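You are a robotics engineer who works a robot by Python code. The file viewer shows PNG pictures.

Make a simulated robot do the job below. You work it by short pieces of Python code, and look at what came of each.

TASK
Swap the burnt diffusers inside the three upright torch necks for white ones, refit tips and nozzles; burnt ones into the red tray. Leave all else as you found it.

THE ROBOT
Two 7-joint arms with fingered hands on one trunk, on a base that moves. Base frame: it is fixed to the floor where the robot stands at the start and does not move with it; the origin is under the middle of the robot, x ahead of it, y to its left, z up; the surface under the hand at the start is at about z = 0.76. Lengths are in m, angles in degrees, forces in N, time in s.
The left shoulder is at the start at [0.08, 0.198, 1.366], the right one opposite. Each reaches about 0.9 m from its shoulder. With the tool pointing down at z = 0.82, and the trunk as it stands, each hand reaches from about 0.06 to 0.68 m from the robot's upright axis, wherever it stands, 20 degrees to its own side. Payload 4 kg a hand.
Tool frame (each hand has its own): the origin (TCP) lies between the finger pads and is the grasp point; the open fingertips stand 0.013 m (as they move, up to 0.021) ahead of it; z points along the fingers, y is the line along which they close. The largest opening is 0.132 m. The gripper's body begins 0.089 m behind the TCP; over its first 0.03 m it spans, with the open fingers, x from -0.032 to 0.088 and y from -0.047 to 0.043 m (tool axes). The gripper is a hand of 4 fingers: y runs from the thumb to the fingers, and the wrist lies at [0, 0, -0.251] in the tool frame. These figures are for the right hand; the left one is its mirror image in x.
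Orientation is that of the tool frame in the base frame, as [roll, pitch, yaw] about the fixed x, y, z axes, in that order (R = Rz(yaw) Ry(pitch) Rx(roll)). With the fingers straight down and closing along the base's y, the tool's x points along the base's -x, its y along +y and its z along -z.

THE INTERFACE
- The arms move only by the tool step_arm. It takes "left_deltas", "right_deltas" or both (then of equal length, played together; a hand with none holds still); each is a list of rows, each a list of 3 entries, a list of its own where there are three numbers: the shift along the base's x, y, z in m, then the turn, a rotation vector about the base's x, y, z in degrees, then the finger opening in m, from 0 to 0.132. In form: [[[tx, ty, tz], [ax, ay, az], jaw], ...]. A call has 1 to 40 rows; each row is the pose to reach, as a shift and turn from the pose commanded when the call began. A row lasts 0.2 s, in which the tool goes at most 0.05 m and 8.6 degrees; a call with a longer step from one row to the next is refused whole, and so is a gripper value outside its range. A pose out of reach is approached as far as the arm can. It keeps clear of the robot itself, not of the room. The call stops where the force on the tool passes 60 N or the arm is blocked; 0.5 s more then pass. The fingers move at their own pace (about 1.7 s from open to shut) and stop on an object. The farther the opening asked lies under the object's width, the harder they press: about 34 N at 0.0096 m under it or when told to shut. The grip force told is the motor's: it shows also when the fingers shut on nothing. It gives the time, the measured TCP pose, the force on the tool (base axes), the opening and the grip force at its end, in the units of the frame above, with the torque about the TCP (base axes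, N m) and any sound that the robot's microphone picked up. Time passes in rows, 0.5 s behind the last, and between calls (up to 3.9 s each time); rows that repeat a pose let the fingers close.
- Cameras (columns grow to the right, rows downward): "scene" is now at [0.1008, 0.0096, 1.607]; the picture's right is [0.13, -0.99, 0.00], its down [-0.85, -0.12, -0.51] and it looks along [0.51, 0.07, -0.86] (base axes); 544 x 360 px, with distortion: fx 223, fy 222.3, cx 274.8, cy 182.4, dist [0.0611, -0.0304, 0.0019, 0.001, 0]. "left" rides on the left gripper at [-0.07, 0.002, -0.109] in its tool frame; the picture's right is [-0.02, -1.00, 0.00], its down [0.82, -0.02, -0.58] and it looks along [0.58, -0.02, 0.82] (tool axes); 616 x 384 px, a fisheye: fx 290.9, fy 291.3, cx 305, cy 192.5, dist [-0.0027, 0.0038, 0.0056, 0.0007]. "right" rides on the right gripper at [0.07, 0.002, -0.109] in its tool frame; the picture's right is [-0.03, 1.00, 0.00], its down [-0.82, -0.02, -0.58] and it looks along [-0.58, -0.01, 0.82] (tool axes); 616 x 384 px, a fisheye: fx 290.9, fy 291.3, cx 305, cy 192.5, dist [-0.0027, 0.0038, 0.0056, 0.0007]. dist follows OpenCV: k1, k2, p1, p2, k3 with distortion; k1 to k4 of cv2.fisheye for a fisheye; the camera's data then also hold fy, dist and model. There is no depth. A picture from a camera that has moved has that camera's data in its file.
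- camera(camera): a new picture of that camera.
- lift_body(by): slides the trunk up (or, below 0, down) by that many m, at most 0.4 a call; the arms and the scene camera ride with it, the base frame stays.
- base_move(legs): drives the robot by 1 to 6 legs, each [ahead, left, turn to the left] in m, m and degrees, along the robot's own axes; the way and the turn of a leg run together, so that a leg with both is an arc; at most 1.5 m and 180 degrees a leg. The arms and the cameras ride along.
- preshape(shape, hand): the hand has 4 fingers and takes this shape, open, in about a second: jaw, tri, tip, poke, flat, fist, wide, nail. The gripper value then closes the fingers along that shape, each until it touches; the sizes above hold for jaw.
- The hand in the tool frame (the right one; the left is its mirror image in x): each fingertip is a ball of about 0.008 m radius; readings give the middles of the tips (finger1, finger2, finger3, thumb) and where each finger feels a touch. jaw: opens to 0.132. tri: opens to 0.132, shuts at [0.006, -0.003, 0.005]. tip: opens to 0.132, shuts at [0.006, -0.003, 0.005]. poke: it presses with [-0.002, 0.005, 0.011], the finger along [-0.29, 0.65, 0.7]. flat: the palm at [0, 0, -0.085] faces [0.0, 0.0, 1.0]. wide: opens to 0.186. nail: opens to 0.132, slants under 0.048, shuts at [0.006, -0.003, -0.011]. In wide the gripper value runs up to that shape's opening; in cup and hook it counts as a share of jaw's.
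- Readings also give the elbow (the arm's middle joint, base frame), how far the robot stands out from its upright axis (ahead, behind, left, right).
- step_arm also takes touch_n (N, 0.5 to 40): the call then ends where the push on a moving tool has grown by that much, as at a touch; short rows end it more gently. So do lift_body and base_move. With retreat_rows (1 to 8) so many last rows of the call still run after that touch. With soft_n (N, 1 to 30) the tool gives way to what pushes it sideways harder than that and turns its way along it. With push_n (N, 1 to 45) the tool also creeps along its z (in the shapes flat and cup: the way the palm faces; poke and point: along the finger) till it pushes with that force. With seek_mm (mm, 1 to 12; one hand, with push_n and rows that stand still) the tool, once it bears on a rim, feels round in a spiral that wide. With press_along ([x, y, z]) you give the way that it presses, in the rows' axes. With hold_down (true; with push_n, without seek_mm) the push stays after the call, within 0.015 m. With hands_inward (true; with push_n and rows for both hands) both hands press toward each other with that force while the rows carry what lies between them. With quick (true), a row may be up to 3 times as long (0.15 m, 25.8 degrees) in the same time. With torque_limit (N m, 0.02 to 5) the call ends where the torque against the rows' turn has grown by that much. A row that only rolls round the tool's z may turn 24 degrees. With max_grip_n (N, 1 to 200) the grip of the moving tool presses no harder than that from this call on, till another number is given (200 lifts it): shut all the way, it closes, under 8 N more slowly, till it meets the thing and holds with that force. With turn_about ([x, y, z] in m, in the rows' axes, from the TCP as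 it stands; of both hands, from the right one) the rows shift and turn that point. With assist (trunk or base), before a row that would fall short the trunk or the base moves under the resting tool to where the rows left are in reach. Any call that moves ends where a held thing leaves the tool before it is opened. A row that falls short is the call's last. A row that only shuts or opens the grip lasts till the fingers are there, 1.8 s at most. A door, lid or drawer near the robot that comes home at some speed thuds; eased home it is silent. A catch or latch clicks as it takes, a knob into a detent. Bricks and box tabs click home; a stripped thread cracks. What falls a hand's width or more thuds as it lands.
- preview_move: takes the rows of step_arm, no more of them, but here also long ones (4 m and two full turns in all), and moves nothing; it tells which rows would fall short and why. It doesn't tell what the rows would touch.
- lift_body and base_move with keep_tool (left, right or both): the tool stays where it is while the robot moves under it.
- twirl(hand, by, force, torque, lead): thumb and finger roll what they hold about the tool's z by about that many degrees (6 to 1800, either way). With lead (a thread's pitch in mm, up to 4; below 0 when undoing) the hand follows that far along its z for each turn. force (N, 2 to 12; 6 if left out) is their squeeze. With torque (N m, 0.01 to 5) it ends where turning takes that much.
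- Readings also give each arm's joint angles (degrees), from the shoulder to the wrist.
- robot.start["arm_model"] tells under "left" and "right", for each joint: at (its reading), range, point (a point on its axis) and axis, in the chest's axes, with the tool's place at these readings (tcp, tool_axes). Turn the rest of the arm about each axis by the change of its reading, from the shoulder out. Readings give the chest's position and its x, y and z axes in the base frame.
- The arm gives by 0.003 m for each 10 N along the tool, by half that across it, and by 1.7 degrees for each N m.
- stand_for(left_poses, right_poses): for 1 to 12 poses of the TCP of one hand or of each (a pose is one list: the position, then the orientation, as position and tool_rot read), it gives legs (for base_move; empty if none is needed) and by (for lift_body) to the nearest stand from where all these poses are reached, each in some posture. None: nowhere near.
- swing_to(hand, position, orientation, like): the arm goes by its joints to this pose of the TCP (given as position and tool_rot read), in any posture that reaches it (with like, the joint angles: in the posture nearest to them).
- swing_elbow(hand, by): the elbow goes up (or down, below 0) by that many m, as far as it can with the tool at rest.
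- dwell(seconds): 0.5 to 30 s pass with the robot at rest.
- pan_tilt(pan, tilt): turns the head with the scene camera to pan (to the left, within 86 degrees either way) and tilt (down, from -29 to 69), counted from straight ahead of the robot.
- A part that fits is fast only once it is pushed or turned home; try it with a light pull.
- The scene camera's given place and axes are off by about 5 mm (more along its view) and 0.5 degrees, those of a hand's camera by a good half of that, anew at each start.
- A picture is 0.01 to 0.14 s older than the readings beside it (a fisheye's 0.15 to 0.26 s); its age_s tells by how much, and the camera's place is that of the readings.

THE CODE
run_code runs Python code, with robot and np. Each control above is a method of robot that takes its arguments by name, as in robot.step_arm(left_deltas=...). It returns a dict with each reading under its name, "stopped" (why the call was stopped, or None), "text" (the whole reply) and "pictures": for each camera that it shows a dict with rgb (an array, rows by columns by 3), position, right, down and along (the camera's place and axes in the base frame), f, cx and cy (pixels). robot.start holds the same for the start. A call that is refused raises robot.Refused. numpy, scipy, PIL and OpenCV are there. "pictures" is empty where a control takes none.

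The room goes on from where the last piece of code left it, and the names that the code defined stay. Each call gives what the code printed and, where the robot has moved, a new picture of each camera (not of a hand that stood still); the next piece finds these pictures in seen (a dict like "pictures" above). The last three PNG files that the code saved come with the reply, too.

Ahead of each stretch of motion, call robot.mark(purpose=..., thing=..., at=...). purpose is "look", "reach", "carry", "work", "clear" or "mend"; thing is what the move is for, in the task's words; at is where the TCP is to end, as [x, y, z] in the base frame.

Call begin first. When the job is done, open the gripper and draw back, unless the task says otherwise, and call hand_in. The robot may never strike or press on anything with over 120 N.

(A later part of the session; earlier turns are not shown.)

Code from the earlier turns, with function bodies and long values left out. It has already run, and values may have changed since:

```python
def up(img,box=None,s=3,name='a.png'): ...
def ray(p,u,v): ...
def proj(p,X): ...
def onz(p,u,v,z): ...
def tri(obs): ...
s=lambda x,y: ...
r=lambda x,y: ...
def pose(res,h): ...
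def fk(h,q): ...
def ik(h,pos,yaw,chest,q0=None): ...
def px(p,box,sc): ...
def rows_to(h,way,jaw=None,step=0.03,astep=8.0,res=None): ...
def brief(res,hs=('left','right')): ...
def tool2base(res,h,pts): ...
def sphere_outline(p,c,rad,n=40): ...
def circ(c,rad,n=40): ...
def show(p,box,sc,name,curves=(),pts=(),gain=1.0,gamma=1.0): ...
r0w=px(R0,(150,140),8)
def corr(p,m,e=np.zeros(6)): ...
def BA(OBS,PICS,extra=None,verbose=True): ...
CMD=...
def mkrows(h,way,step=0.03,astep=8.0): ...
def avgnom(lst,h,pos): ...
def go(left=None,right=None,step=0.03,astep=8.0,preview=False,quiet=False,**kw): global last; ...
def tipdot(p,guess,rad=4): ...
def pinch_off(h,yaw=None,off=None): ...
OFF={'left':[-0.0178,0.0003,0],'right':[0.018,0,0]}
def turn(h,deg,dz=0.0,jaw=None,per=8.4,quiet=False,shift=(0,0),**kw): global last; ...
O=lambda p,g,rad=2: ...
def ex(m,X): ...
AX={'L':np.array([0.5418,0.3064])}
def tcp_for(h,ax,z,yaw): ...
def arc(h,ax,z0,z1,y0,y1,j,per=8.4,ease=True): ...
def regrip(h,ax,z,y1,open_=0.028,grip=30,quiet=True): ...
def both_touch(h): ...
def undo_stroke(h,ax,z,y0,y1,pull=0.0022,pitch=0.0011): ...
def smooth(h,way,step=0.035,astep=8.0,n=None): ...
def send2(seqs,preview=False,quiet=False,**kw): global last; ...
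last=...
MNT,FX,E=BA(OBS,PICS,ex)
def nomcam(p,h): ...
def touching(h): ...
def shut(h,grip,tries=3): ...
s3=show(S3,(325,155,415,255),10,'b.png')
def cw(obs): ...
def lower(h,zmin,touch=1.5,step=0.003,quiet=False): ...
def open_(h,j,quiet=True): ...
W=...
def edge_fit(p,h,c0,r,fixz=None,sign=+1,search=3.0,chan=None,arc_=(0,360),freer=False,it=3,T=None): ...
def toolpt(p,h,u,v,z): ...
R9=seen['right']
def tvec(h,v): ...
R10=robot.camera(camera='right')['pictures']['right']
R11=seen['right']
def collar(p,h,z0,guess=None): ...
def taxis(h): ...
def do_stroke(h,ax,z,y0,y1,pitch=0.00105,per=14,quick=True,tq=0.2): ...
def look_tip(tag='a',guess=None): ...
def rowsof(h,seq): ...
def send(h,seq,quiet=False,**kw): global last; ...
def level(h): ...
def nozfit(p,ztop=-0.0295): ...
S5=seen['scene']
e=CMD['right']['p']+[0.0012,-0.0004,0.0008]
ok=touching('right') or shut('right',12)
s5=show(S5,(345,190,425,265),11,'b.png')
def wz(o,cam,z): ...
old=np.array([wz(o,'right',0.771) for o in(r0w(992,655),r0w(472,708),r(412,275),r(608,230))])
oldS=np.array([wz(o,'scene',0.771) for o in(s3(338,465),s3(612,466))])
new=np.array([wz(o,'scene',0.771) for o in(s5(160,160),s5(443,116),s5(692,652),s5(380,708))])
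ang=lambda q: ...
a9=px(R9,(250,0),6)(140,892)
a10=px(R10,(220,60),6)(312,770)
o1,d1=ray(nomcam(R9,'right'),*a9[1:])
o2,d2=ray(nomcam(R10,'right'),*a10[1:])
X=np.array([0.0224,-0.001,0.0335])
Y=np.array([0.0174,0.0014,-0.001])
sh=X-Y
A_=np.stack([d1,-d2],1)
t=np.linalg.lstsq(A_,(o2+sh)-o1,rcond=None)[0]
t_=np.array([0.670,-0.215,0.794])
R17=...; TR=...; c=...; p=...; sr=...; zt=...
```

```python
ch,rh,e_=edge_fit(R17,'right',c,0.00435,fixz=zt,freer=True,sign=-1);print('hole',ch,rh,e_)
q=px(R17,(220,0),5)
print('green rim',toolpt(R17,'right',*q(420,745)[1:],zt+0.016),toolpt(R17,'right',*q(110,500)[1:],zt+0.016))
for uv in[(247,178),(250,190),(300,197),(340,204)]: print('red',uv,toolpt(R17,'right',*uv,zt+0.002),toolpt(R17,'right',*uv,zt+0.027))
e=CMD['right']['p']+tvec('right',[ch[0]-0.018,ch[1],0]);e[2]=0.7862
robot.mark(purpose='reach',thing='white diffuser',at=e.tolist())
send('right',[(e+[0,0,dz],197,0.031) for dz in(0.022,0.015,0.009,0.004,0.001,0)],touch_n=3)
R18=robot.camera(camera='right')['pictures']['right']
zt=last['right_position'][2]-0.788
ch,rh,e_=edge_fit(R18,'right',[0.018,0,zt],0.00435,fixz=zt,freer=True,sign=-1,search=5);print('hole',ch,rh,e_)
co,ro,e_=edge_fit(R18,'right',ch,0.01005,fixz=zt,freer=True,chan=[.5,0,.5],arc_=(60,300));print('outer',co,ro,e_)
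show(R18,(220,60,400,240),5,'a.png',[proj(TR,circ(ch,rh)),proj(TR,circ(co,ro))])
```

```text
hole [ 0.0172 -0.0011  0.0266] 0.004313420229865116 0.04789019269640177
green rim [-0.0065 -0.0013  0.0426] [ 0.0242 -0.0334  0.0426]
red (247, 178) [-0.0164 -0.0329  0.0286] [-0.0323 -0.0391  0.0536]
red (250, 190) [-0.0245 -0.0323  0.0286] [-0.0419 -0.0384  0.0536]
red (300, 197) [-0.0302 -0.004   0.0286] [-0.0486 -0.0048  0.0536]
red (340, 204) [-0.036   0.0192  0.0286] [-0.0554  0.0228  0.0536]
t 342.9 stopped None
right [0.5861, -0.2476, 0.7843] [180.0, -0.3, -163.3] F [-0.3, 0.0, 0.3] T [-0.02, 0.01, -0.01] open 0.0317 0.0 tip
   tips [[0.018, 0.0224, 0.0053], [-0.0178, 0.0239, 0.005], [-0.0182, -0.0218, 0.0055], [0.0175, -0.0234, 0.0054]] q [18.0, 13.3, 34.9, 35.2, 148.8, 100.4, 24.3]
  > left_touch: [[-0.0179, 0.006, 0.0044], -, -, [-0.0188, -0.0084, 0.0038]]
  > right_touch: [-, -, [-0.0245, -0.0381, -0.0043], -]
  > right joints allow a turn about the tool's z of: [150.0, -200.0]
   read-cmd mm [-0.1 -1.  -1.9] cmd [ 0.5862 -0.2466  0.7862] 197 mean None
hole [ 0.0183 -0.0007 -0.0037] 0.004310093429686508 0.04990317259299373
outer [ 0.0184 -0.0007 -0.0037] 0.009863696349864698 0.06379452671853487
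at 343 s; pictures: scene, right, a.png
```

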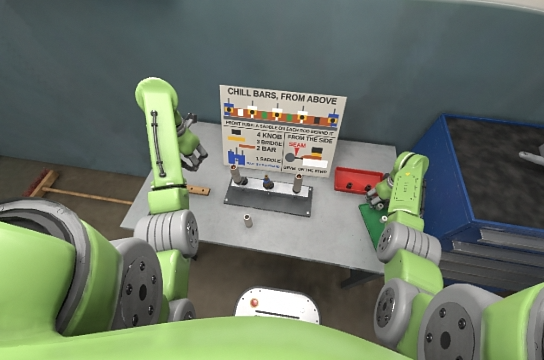

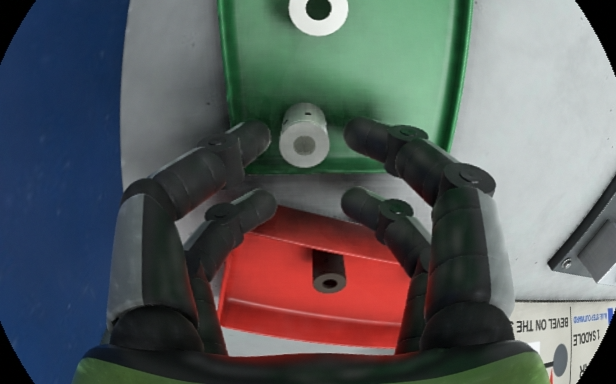

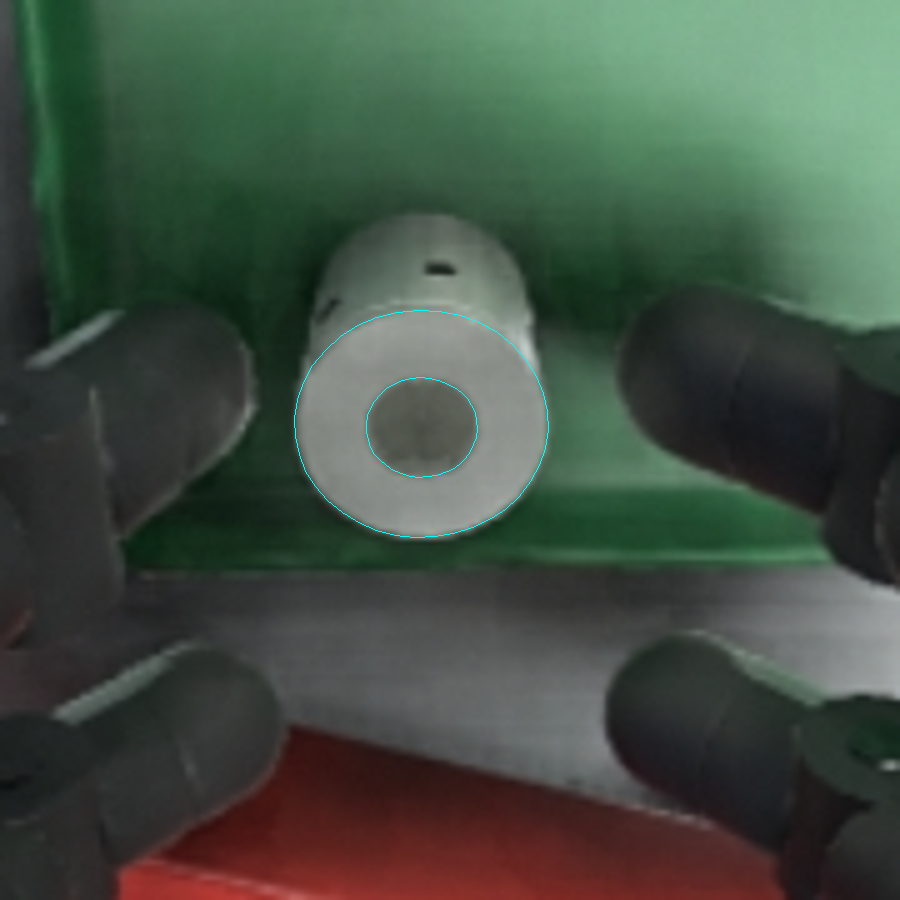

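```python
e=CMD['right']['p']+tvec('right',[0.0001,-0.0006,-0.0006])
send('right',[(e,197,0.026),(e,197,0.0),(e,197,0.0)],max_grip_n=12,quiet=True)
ok=touching('right') or shut('right',12)
brief(last,('right',))
if ok:
    tgt=np.array([0.5574,0.1960,1.002])
    sr=smooth('right',[(e+[0,0,0.045],None,None),([0.55,-0.15,0.92],192,None),([0.525,-0.04,1.01],186,None),([0.535,0.08,1.033],182,None),([0.55,0.17,1.028],180,None),(tgt+[0,-0.003,0.012],180,None),(tgt,180,None)],step=0.036)
    if send2({'right':sr},preview=True):
        robot.mark(purpose='carry',thing='white diffuser',at=tgt.tolist())
        send2({'right':sr+[sr[-1]]*2})
        def whitefit(p,z0):
            ci,ri,e1=edge_fit(p,'right',toolpt(p,'right',306.5,146,-0.003),0.00435,fixz=-0.003,freer=True,sign=-1,search=5)
            ct,rt,e2=edge_fit(p,'right',ci,0.01,fixz=-0.003,freer=True,sign=0,arc_=(60,300))
            zt=-0.003-(rt/0.01005-1)*0.106
            ci,ri,e1=edge_fit(p,'right',ci,0.00435,fixz=zt,freer=True,sign=-1)
            cb,rb,e3=edge_fit(p,'right',[ci[0],ci[1],zt+0.024],0.01,fixz=zt+0.024,sign=0,arc_=(-65,65))
            cc,rc,e4=collar(p,'right',z0)
            T=nomcam(p,'right');show(p,(255,55,360,185),8,'a.png',[proj(T,circ(ci,ri)),proj(T,circ(cb,0.01)),proj(T,circ(cc,rc))],gamma=0.7)
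            print('top',ci,rt,'bottom',cb,'collar',cc,rc,np.round([e1,e2,e3,e4],2));return ci,cb,cc
        R19=robot.camera(camera='right')['pictures']['right']
        whitefit(R11,1.0046)
        ci,cb,cc=whitefit(R19,last['right_position'][2])
```

```text
t 344.1 stopped None
right [0.5868, -0.2476, 0.7866] [180.0, -0.2, -163.3] F [0.4, 0.4, -0.2] T [-0.02, -0.01, 0.01] open 0.0177 12.5 tip
   tips [[0.0175, 0.0141, 0.0041], [-0.0183, 0.0059, 0.0012], [-0.0187, -0.0055, 0.0008], [0.0185, -0.0163, 0.0043]] q [18.1, 13.5, 34.9, 35.1, 148.7, 100.6, 24.2]
  > left_touch: [[-0.0176, 0.0062, 0.0038], -, -, [-0.0189, -0.0081, 0.0044]]
  > right_touch: [[0.0195, 0.0093, 0.0034], -, -, [0.0169, -0.0096, 0.0044]]
  > right joints allow a turn about the tool's z of: [150.0, -200.0]
19 rows: ['every row is in reach']
t 349.2 stopped None
right [0.5572, 0.1941, 1.0024] [179.9, 0.1, 179.9] F [0.4, -0.3, 0.0] T [0.01, 0.01, -0.01] open 0.017 12.1 tip
   tips [[0.0175, 0.0141, 0.0041], [-0.0183, 0.0059, 0.0012], [-0.0187, -0.0055, 0.0008], [0.0185, -0.0163, 0.0043]] q [-33.7, 21.0, 43.8, 49.5, 117.0, 151.3, 60.9]
  > left_touch: [[-0.0183, 0.0062, 0.0038], -, -, [-0.0179, -0.0076, 0.0036]]
  > right_touch: [[0.0194, 0.0089, 0.0038], -, -, [0.0179, -0.0107, 0.0044]]
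  > right joints allow a turn about the tool's z of: [120.0, -250.0]
   read-cmd mm right [-0.2 -1.9  0.4]
   chest [0.0437, 0.1039, 1.3573]
top [ 0.0182  0.0005 -0.0037] 0.010112616655279577 bottom [0.0187 0.0008 0.0203] collar [ 0.0193 -0.0002  0.0966] 0.014536430018791088 [0.03 0.05 0.07 0.17]
top [ 0.0187 -0.0006 -0.0014] 0.009896929196982386 bottom [ 0.0191 -0.0003  0.0226] collar [0.0194 0.0004 0.0944] 0.01462065035911659 [0.04 0.28 0.06 0.1 ]
at 349 s; pictures: scene, right, a.png
```

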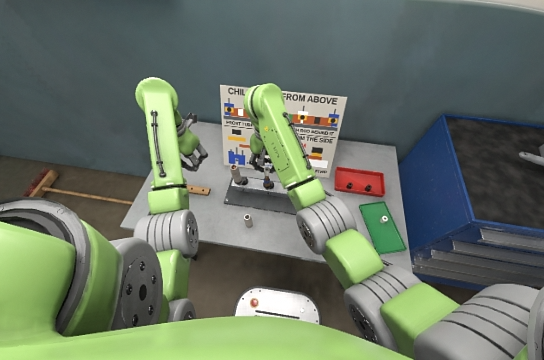

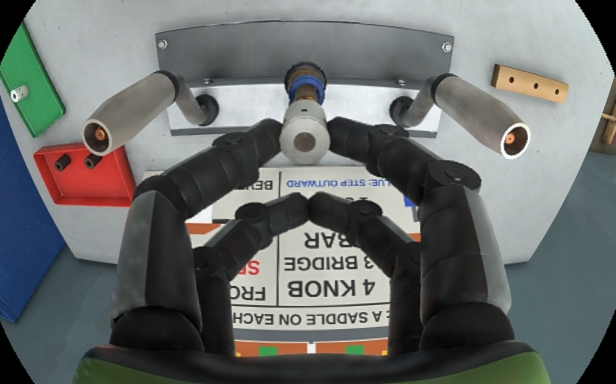

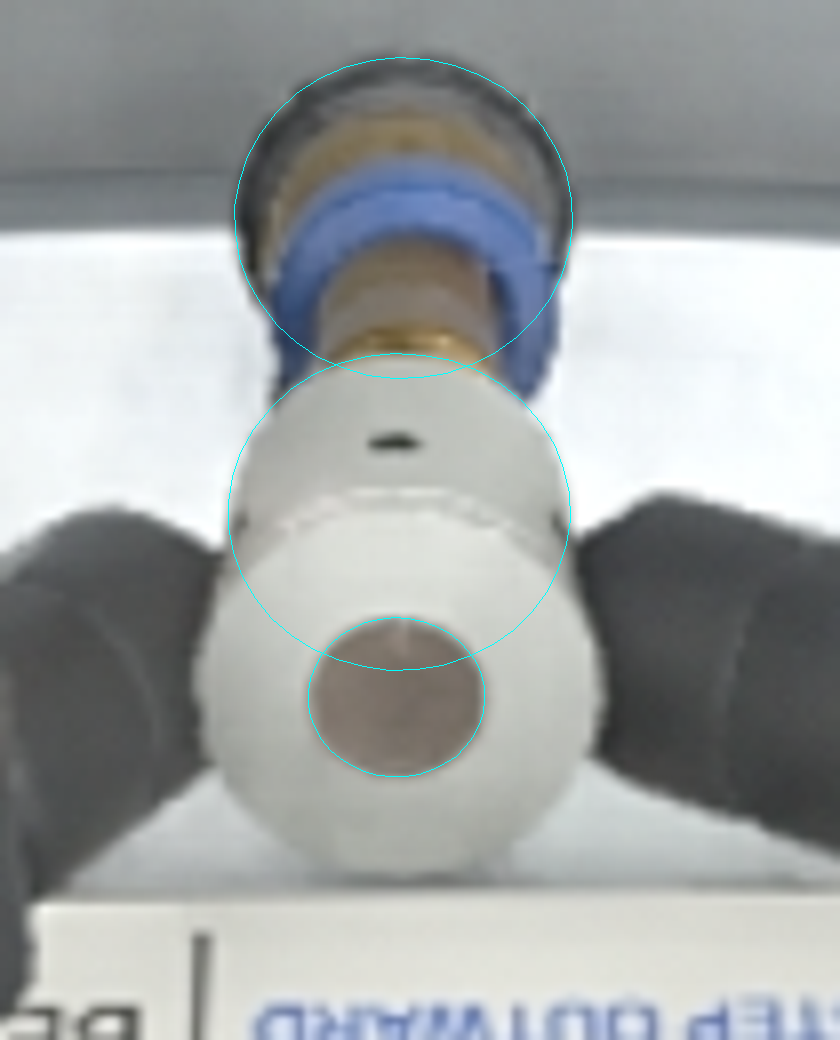

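```python
e=CMD['right']['p']+[0,0.0005,0]
robot.mark(purpose='work',thing='white diffuser on the middle torch neck',at=[e[0],e[1],0.963])
zs=list(np.arange(0.998,0.9575,-0.004))+[0.9575]
send('right',[(np.array([e[0],e[1],z]),180,0.0) for z in zs],touch_n=3)
R20=robot.camera(camera='right')['pictures']['right']
show(R20,(255,55,360,185),8,'c.png',gamma=0.7)
Lx=robot.camera(camera='left')['pictures']['left']
show(Lx,(516,20,616,110),9,'b.png',gamma=0.6)
```

```text
t 352.1 stopped stopped in row 12 (right hand): the force on the tool changed by as much as was asked; the commanded pose now lies on the row's line, as far along as the tool got
right [0.5579, 0.1959, 0.9618] [179.9, 0.0, 179.9] F [-1.4, -0.3, 0.7] T [0.02, 0.03, -0.03] open 0.0174 11.4 tip
   tips [[0.0175, 0.0141, 0.0041], [-0.0183, 0.0059, 0.0012], [-0.0187, -0.0055, 0.0008], [0.0185, -0.0163, 0.0043]] q [-33.8, 22.1, 35.1, 53.5, 123.5, 143.4, 67.4]
  > left_touch: [[-0.018, 0.0058, 0.0041], -, -, [-0.0192, -0.0081, 0.0042]]
  > right_touch: [[0.0187, 0.009, 0.0044], -, -, [0.018, -0.0113, 0.0048]]
  > right joints allow a turn about the tool's z of: [110.0, -250.0]
  > stopped in row 12 (right hand): the force on the tool changed by as much as was asked; the commanded pose now lies on the row's line, as far along as the tool got
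   read-cmd mm [ 0.5 -0.6  2.3] cmd [0.5574 0.1965 0.9595] 180 mean None
at 352 s; pictures: scene, right, c.png, b.png
```

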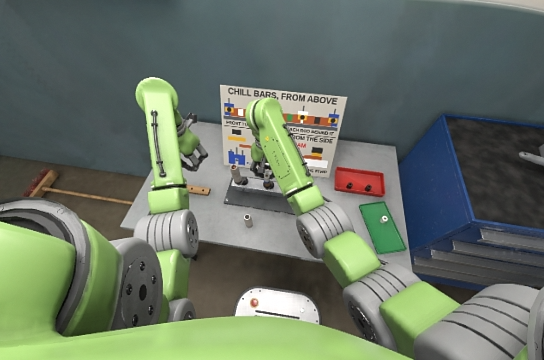

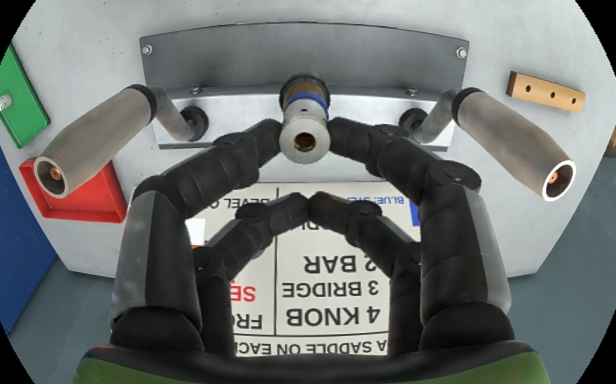

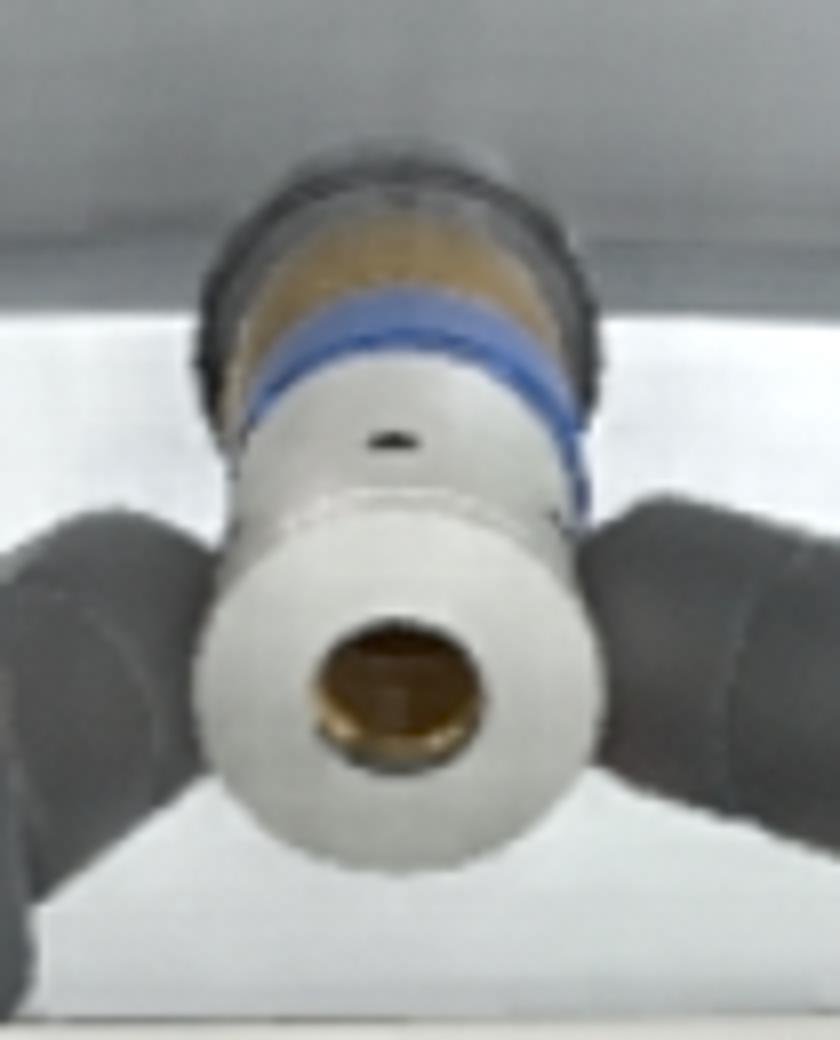

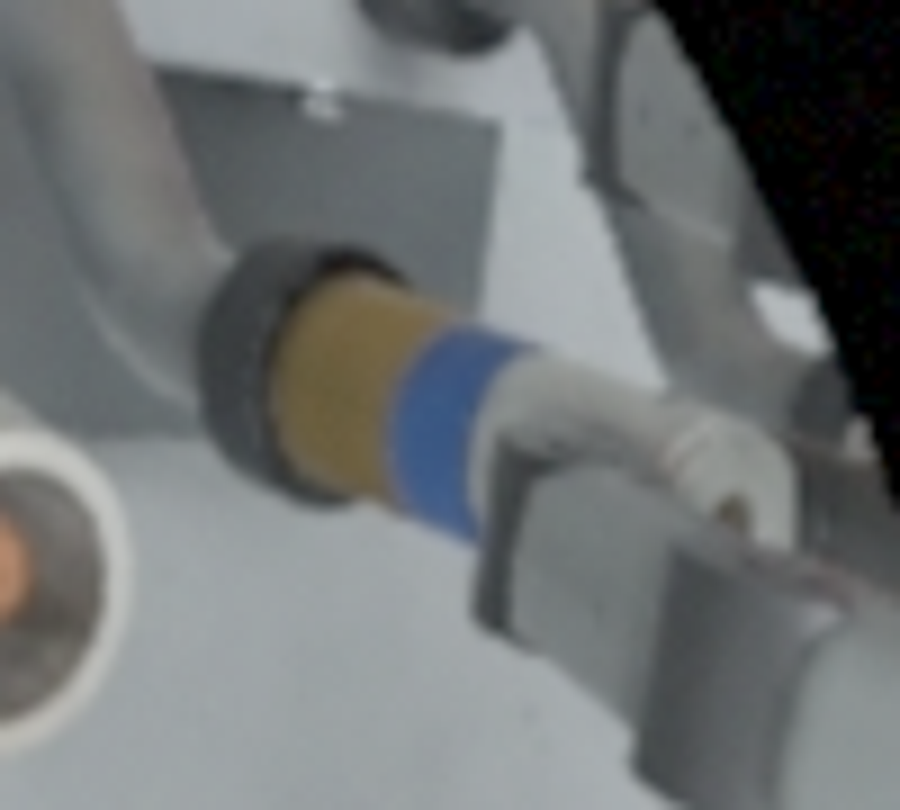

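```python
CMD['right']['p'][2]=0.9616
robot.mark(purpose='clear',thing='white diffuser on the middle torch neck',at=[0.46,-0.13,0.975])
open_('right',0.034)
p=CMD['right']['p']
sr=smooth('right',[(p+[0,0,0.035],None,None),([0.53,0.165,1.018],None,None),([0.485,0.07,1.01],185,None),([0.46,-0.13,0.975],195,None)],step=0.034)
hov=np.array([0.5192,0.1997,0.991])+tvec('left',[0,0.0006,0])
sl=smooth('left',[([0.516,0.34,1.032],None,None),([0.517,0.24,1.03],None,None),(hov+[0,0.004,0.024],None,None),(hov,None,None)],step=0.03)
sl=[(CMD['left']['p'].copy(),168,0.0)]*3+sl
if last['right_opening']>0.028 and send2({'left':sl,'right':sr},preview=True):
    robot.mark(purpose='carry',thing='tip of the middle torch neck',at=hov.tolist())
    send2({'left':sl+[sl[-1]]*2,'right':sr})
    L44=look_tip('a');print(toolpt(L44,'left',*tipdot(L44,(310,150),3),-0.0115))
    Rx=robot.camera(camera='right')['pictures']['right']
    b=show(Rx,(500,230,616,345),8,'b.png',gamma=0.7)
```

```text
15 rows: ['every row is in reach']
t 357.9 stopped None
left [0.5187, 0.2006, 0.9908] [179.8, -0.1, 168.2] F [-0.1, 0.7, -0.3] T [0.02, 0.02, 0.0] open 0.0068 30.1 tip
   tips [[-0.018, 0.0114, 0.0044], [0.018, 0.0031, 0.0047], [0.0185, -0.0055, 0.0042], [-0.0186, -0.0119, 0.0039]] q [-14.1, -18.8, 82.6, 48.8, 59.9, -147.9, 152.1]
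right [0.4618, -0.1295, 0.9754] [-179.8, 0.0, -165.2] F [-0.3, 0.0, -0.5] T [0.01, 0.0, -0.01] open 0.0328 0.0 tip
   tips [[0.0174, 0.0255, 0.0046], [-0.0183, 0.0254, 0.005], [-0.018, -0.0248, 0.0048], [0.018, -0.0252, 0.0053]] q [5.7, -38.9, 87.0, 64.5, 120.2, 147.3, 9.7]
  > left_touch: [[-0.0178, 0.0057, 0.004], -, -, [-0.0189, -0.008, 0.0039]]
  > left joints allow a turn about the tool's z of: [330.0, -20.0]
  > right joints allow a turn about the tool's z of: [170.0, -180.0]
   read-cmd mm left [-0.6  0.3 -0.2]
   read-cmd mm right [1.8 0.5 0.4]
   chest [0.0436, 0.1017, 1.3594]
collar [-0.0194 -0.0008  0.0828] 0.0146 dot [310.9375 150.4375] tip top z if on axis 1.0047 torque about axis -0.012
[-0.0182 -0.001  -0.0115]
at 358 s; pictures: scene, right, left, a.png, b.png
```

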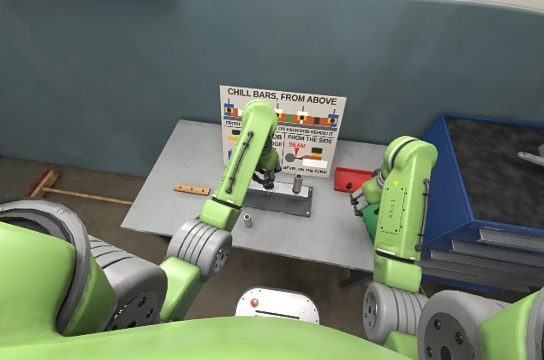

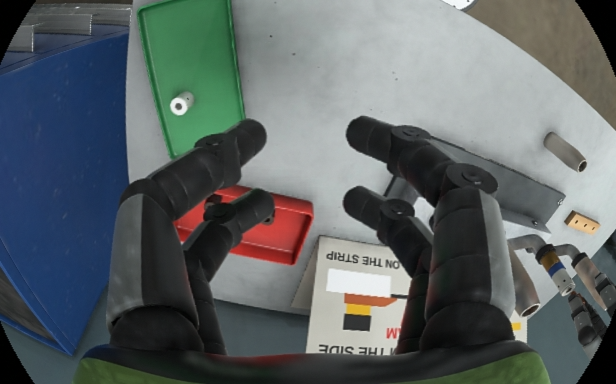

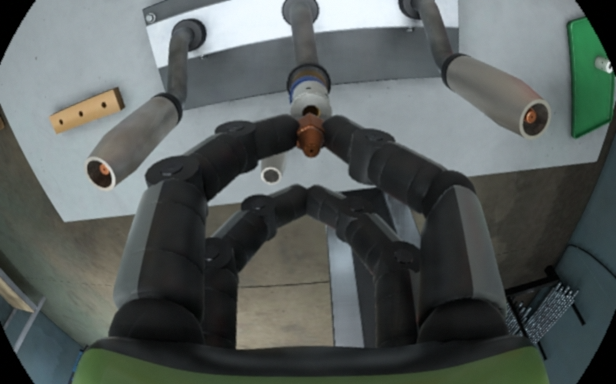

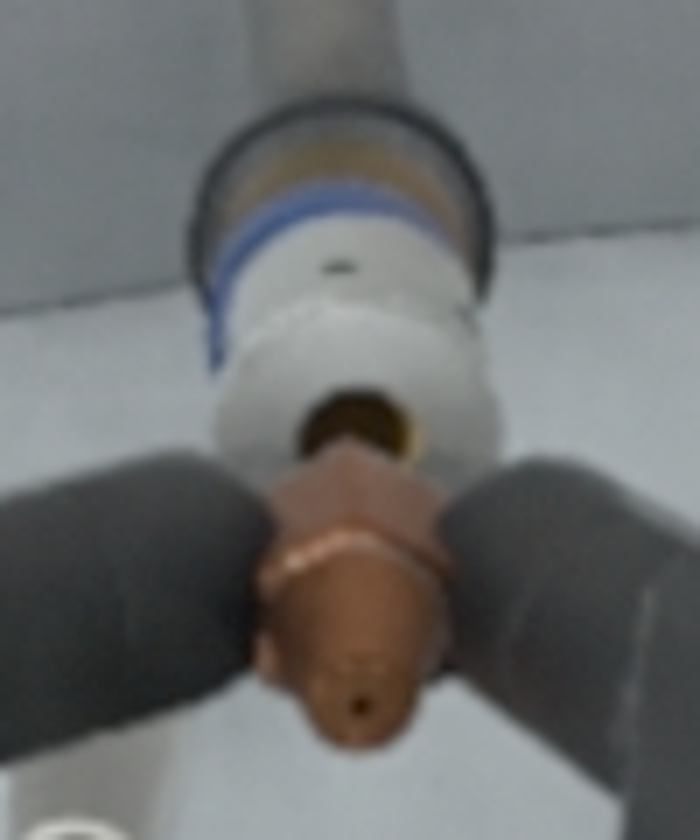

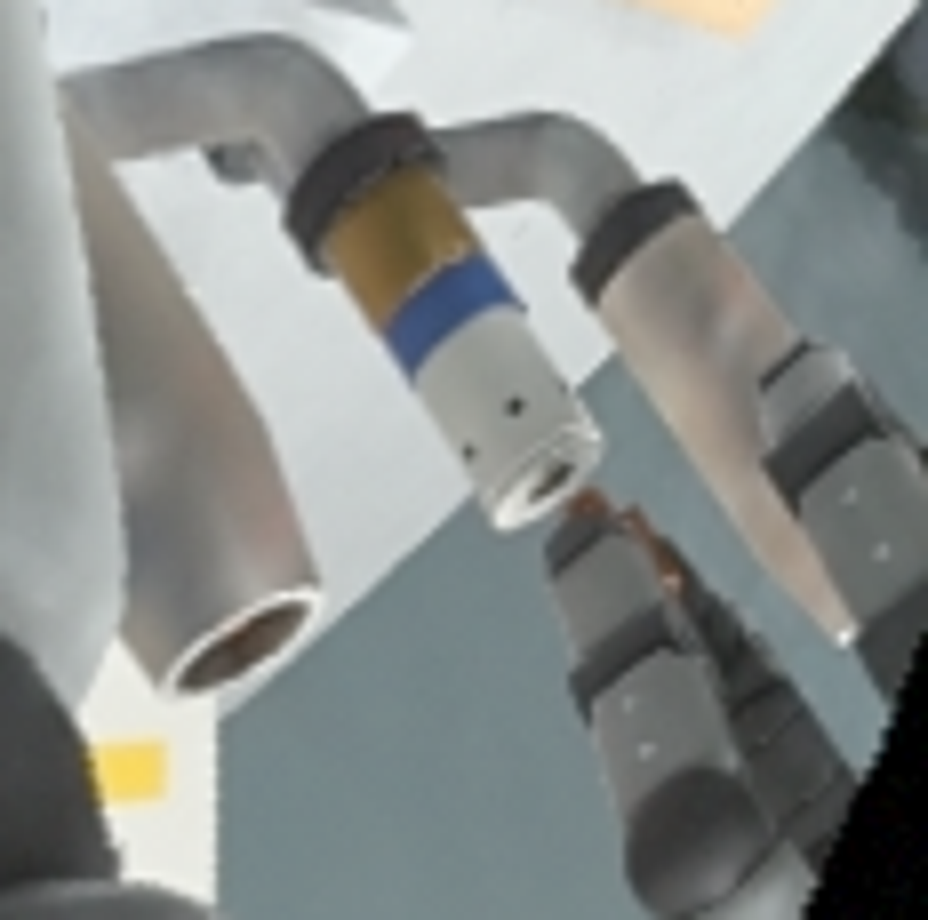

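```python
e=CMD['left']['p']+tvec('left',[-0.0009,-0.0004,0])
send('left',[(np.array([e[0],e[1],z]),168,0.0) for z in np.arange(0.9895,0.9765,-0.0015)],touch_n=2.5)
L45=look_tip('a');print(toolpt(L45,'left',*tipdot(L45,(310,150),3),-0.0115))
```

```text
t 359.8 stopped stopped in row 7 (left hand): the force on the tool changed by as much as was asked; the commanded pose now lies on the row's line, as far along as the tool got
left [0.5208, 0.2006, 0.9821] [179.9, -0.2, 168.2] F [0.4, 1.7, 0.4] T [0.02, 0.01, 0.02] open 0.0068 29.9 tip
   tips [[-0.018, 0.0114, 0.0044], [0.018, 0.0031, 0.0047], [0.0185, -0.0055, 0.0042], [-0.0186, -0.0119, 0.0039]] q [-14.1, -18.6, 82.0, 47.8, 57.4, -144.7, 149.8]
  > left_touch: [[-0.0187, 0.0069, 0.0049], -, -, [-0.0184, -0.0077, 0.0044]]
  > left joints allow a turn about the tool's z of: [330.0, -30.0]
  > stopped in row 7 (left hand): the force on the tool changed by as much as was asked; the commanded pose now lies on the row's line, as far along as the tool got
   read-cmd mm [0.7 0.9 0. ] cmd [0.5201 0.1997 0.9821] 168 mean None
collar [-0.0179 -0.0009  0.0741] 0.0145 dot [310.4375 150.4375] tip top z if on axis 0.993 torque about axis -0.012
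[-0.0182 -0.0007 -0.0115]
at 360 s; pictures: scene, left, a.png
```

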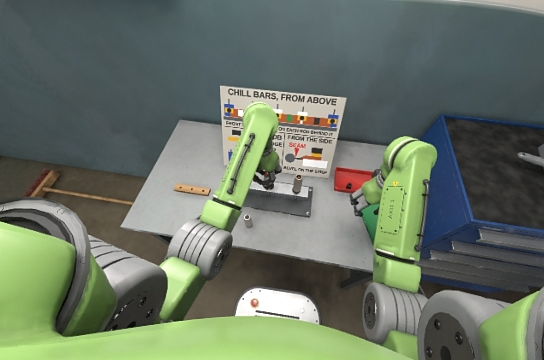

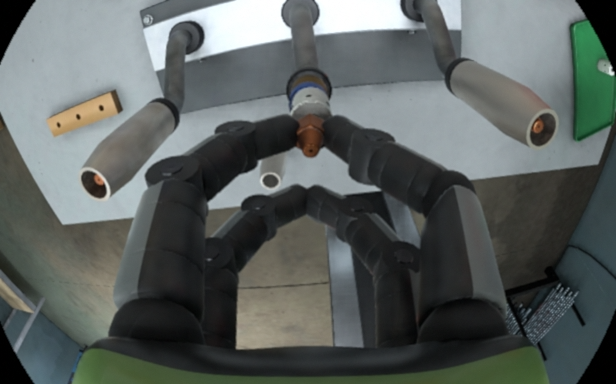

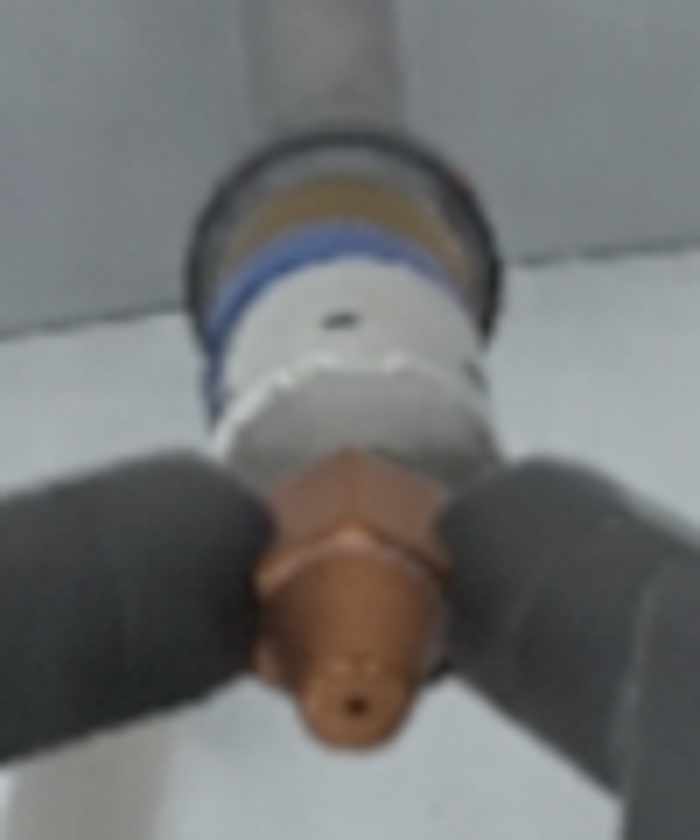

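```python
AX['M']=np.array([0.5373,0.1958]);A=AX['M'];OFF['left']=[-0.0181,-0.0006,0]
z=CMD['left']['p'][2];print(tcp_for('left',A,z,168)-CMD['left']['p'])
robot.mark(purpose='work',thing='tip of the middle torch neck',at=tcp_for('left',A,0.981,-132).tolist())
send('left',arc('left',A,z,z,168,-132,0.0),push_n=3,torque_limit=0.25)
look_tip('a')
if not last['stopped']:
    p=CMD['left']['p'].copy()
    send('left',[(p+[0,0,dz],-132,0.0) for dz in(0.0015,0.003,0.004,0.004)])
    look_tip('b')
```

```text
[-0.0004  0.0004  0.    ]
t 367.8 stopped None
left [0.525, 0.1837, 0.9827] [179.6, -0.1, -132.0] F [-0.5, 1.9, 2.7] T [-0.01, -0.02, 0.02] open 0.007 29.8 tip
   tips [[-0.018, 0.0114, 0.0044], [0.018, 0.0031, 0.0047], [0.0185, -0.0055, 0.0042], [-0.0186, -0.0119, 0.0039]] q [-16.2, -7.3, 60.3, 65.1, 75.3, -165.2, -130.5]
  > left_touch: [[-0.019, 0.0061, 0.0038], -, -, [-0.019, -0.0073, 0.004]]
  > left joints allow a turn about the tool's z of: [40.0, -330.0]
   read-cmd mm [0.3 0.9 0.9] cmd [0.5247 0.1828 0.9818] -132.0 mean None
collar [-0.0177 -0.0008  0.0747] 0.0146 dot [310.8125 149.3125] tip top z if on axis 0.9923 torque about axis -0.01
t 369.1 stopped None
left [0.5244, 0.1832, 0.9832] [179.7, -0.2, -131.9] F [2.1, 1.6, -5.4] T [-0.1, 0.04, 0.0] open 0.0065 29.8 tip
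   tips [[-0.018, 0.0114, 0.0044], [0.018, 0.0031, 0.0047], [0.0185, -0.0055, 0.0042], [-0.0175, -0.0118, 0.0031]] q [-16.2, -8.1, 61.4, 64.8, 75.0, -164.7, -130.7]
  > left_touch: [[-0.0184, 0.0067, 0.0041], -, -, [-0.0184, -0.008, 0.0031]]
  > left joints allow a turn about the tool's z of: [40.0, -330.0]
   read-cmd mm [-0.3  0.4 -2.6] cmd [0.5247 0.1828 0.9858] -132 mean None
collar [-0.0182 -0.0012  0.0752] 0.0146 dot [310.3125 149.9375] tip top z if on axis 0.9943 torque about axis 0.007
at 369 s; pictures: scene, left, a.png, b.png
```

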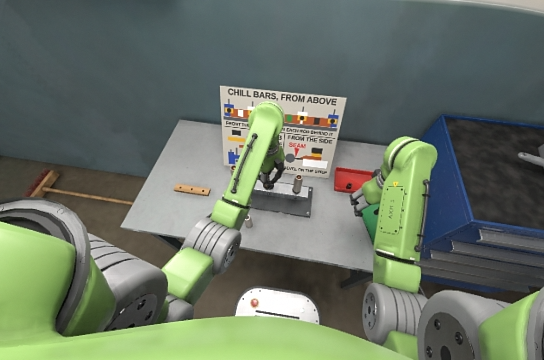

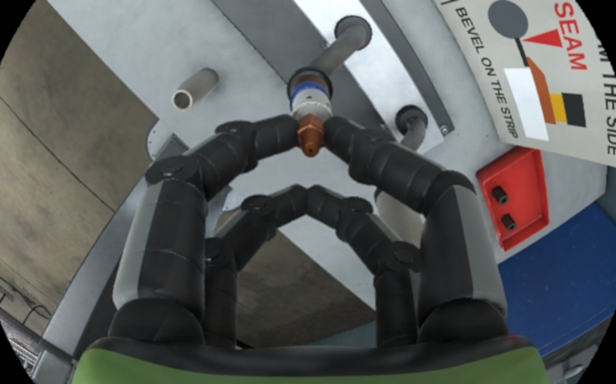

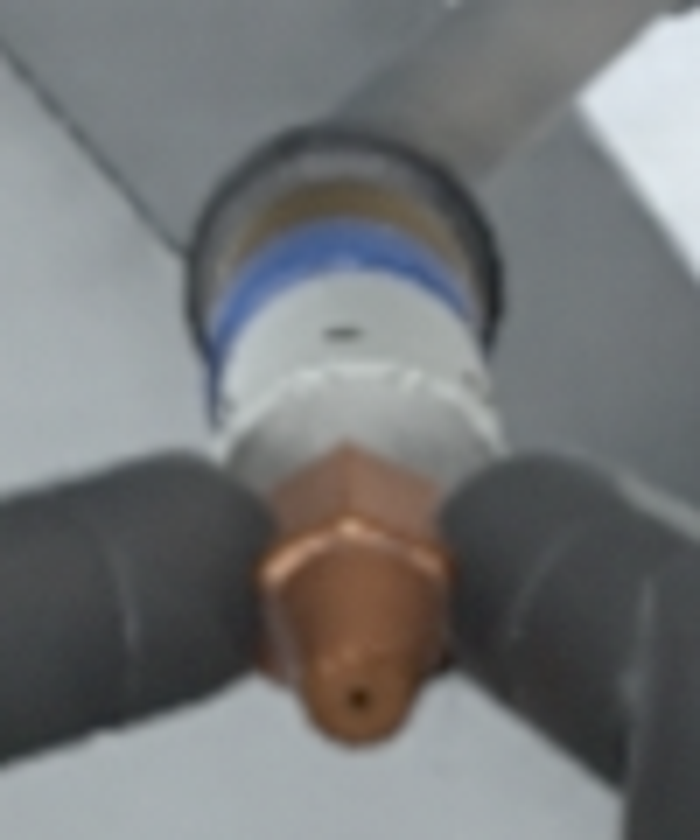

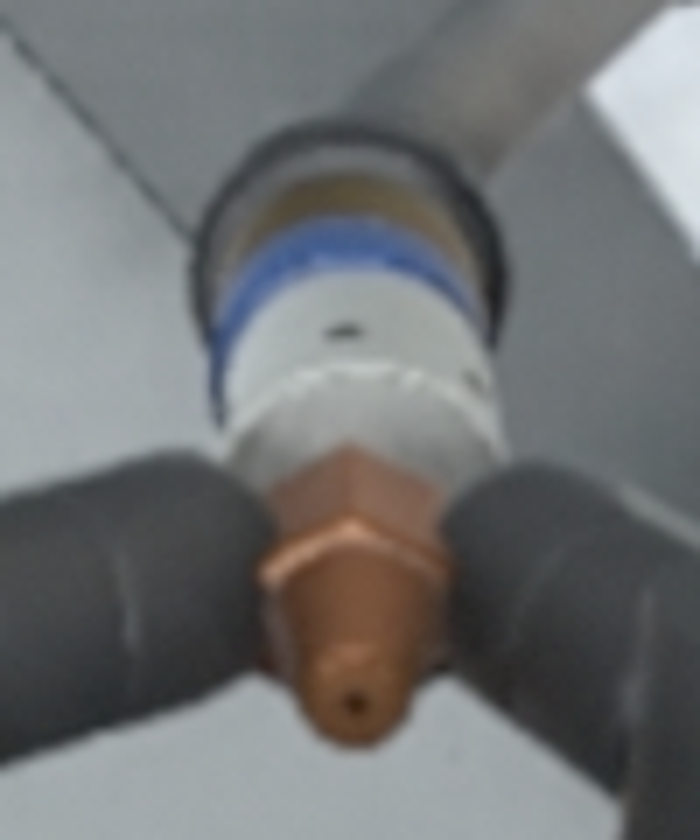

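```python
CMD['left']['p'][2]=0.9850;OFF['left']=[-0.0183,0.0002,0]
z=0.9815
for k in range(3):
    z=do_stroke('left',A,z,168,-132,tq=0.2);look_tip('abc'[k])
    F=np.array(last['left_ft_force'])
    if last['stopped'] or np.linalg.norm(F)>7 or not touching('left'): print('halt');break
print(z,last['chest position'])
```

```text
t 380.7 stopped None
left [0.5235, 0.1821, 0.9792] [-180.0, -0.3, -131.8] F [-2.1, -0.8, 0.5] T [0.03, 0.03, 0.08] open 0.0086 29.9 tip
   tips [[-0.0175, 0.0115, 0.0031], [0.0179, 0.0043, 0.0051], [0.0182, -0.0047, 0.0036], [-0.0183, -0.0128, 0.0028]] q [-16.2, -8.9, 62.3, 63.3, 70.0, -159.1, -135.8]
  > left_touch: [[-0.0192, 0.0073, 0.0033], -, -, [-0.019, -0.0069, 0.0034]]
  > left joints allow a turn about the tool's z of: [40.0, -330.0]
   read-cmd mm [-1.7  0.  -1.1] cmd [0.5252 0.1821 0.9803] -132.0 mean None
collar [-0.0203 -0.0003  0.0712] 0.0146 dot [309.4375 146.9375] tip top z if on axis 0.992 torque about axis 0.061
t 392.9 stopped None
left [0.5239, 0.1829, 0.9795] [179.5, -0.2, -131.6] F [-0.1, -0.6, 0.5] T [-0.01, 0.04, 0.01] open 0.0091 29.3 tip
   tips [[-0.018, 0.0105, 0.0038], [0.0183, 0.0056, 0.0037], [0.0184, -0.0036, 0.0052], [-0.0181, -0.012, 0.003]] q [-16.3, -6.0, 56.2, 67.7, 75.2, -165.1, -130.2]
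  > left_touch: [[-0.0196, 0.0076, 0.0054], -, -, [-0.0192, -0.007, 0.0036]]
  > left joints allow a turn about the tool's z of: [40.0, -330.0]
   read-cmd mm [-1.3  0.8  0. ] cmd [0.5252 0.1821 0.9795] -132.0 mean None
collar [-0.0183 -0.0005  0.0715] 0.0147 dot [308.8125 150.1875] tip top z if on axis 0.9911 torque about axis 0.016
t 405.1 stopped None
left [0.5251, 0.1823, 0.9772] [179.7, -0.2, -131.9] F [-0.3, 1.4, 3.1] T [0.09, -0.02, 0.03] open 0.0084 30.2 tip
   tips [[-0.0185, 0.0108, 0.0031], [0.0184, 0.0033, 0.0043], [0.017, -0.0046, 0.0048], [-0.0188, -0.0117, 0.0033]] q [-16.3, -5.6, 54.5, 68.9, 74.3, -164.1, -131.4]
  > left_touch: [[-0.0189, 0.0063, 0.005], -, -, [-0.0189, -0.0073, 0.003]]
  > left joints allow a turn about the tool's z of: [40.0, -330.0]
   read-cmd mm [-0.1  0.2 -1.4] cmd [0.5252 0.1821 0.9786] -132.0 mean None
collar [-0.0192 -0.0003  0.0692] 0.0144 dot [308.9375 149.3125] tip top z if on axis 0.9899 torque about axis 0.009
0.9788750000000002 [0.0435, 0.1027, 1.3703]
at 405 s; pictures: scene, left, a.png, b.png, c.png
```

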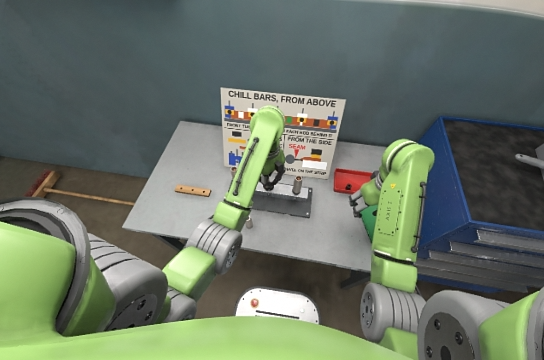

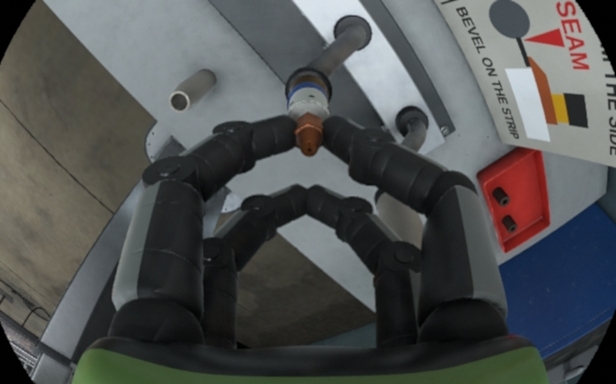

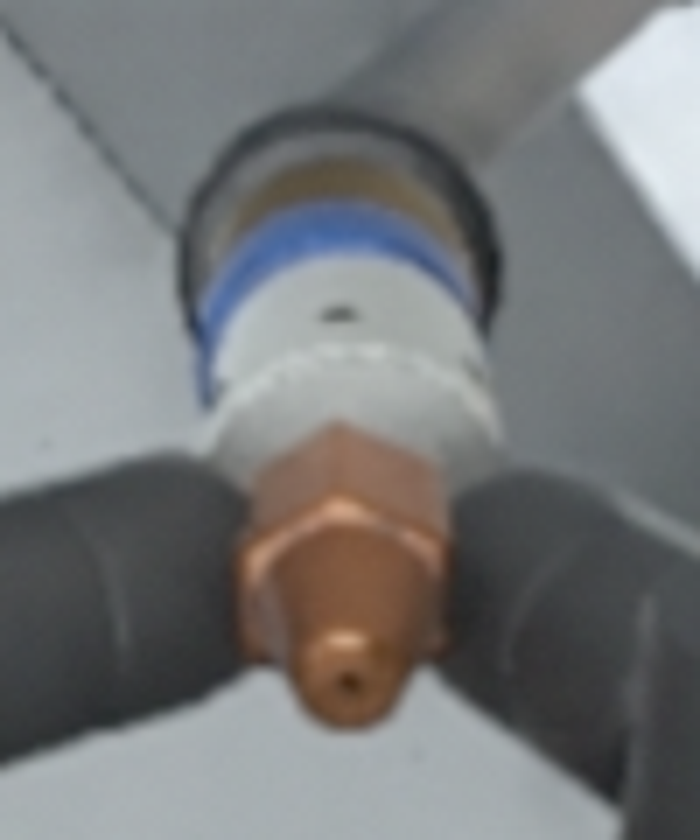

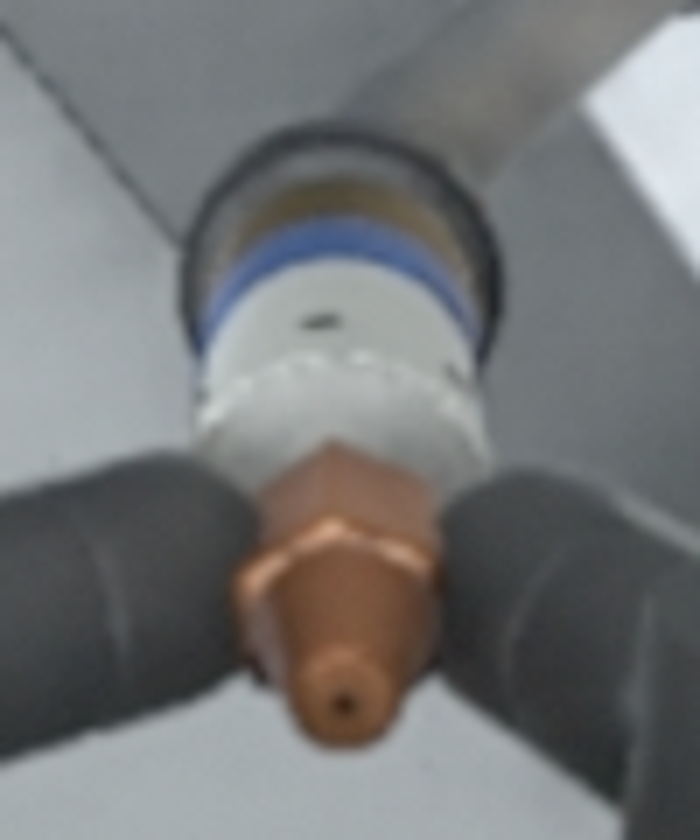

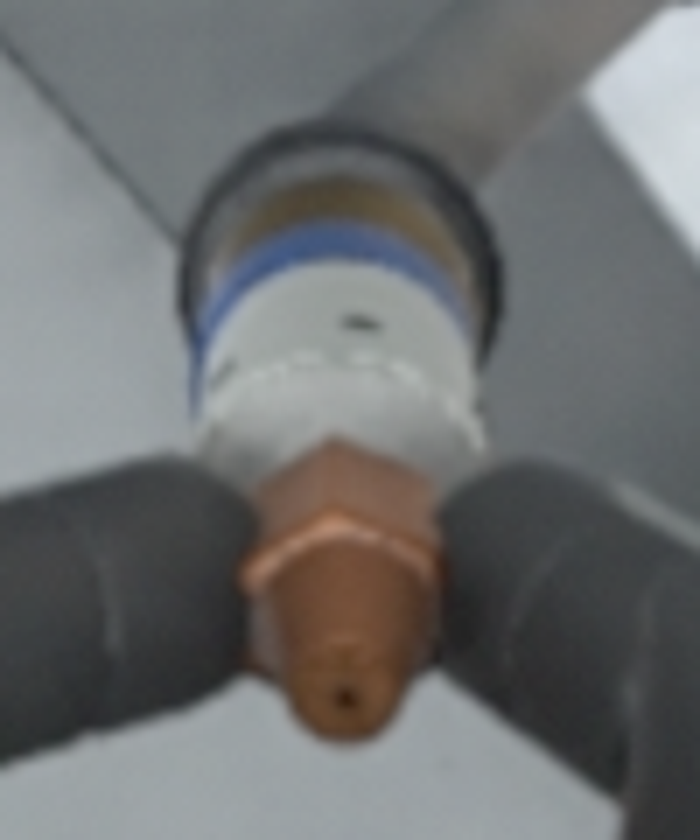

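```python
z=do_stroke('left',A,0.9796,168,-140,per=8.4,quick=False,tq=0.15);look_tip('a')
Rx=robot.camera(camera='right')['pictures']['right']
b=show(Rx,(500,230,616,345),8,'b.png',gamma=0.7)
```

```text
t 420.1 stopped stopped in row 33 (left hand): the torque grew by the amount asked; the commanded pose is now the measured one
left [0.538, 0.1766, 0.9783] [179.7, -0.5, -88.0] F [-0.9, -0.2, 0.6] T [-0.02, -0.01, 0.09] open 0.0062 30.3 tip
   tips [[-0.0183, 0.0117, 0.0039], [0.0172, 0.0038, 0.0052], [0.0178, -0.0057, 0.0055], [-0.0188, -0.0105, 0.0045]] q [-16.3, -0.9, 49.3, 69.1, 73.2, -162.3, -88.8]
  > left_touch: [[-0.0189, 0.0071, 0.0043], -, -, [-0.0189, -0.0067, 0.004]]
  > left joints allow a turn about the tool's z of: [80.0, -290.0]
  > stopped in row 33 (left hand): the torque grew by the amount asked; the commanded pose is now the measured one
   read-cmd mm [0. 0. 0.] cmd [0.538  0.1766 0.9783] -88.0 mean None
collar [-0.0204 -0.0001  0.0703] 0.0145 dot [307.9375 145.4375] tip top z if on axis 0.9901 torque about axis 0.073
at 420 s; pictures: scene, left, a.png, b.png
```

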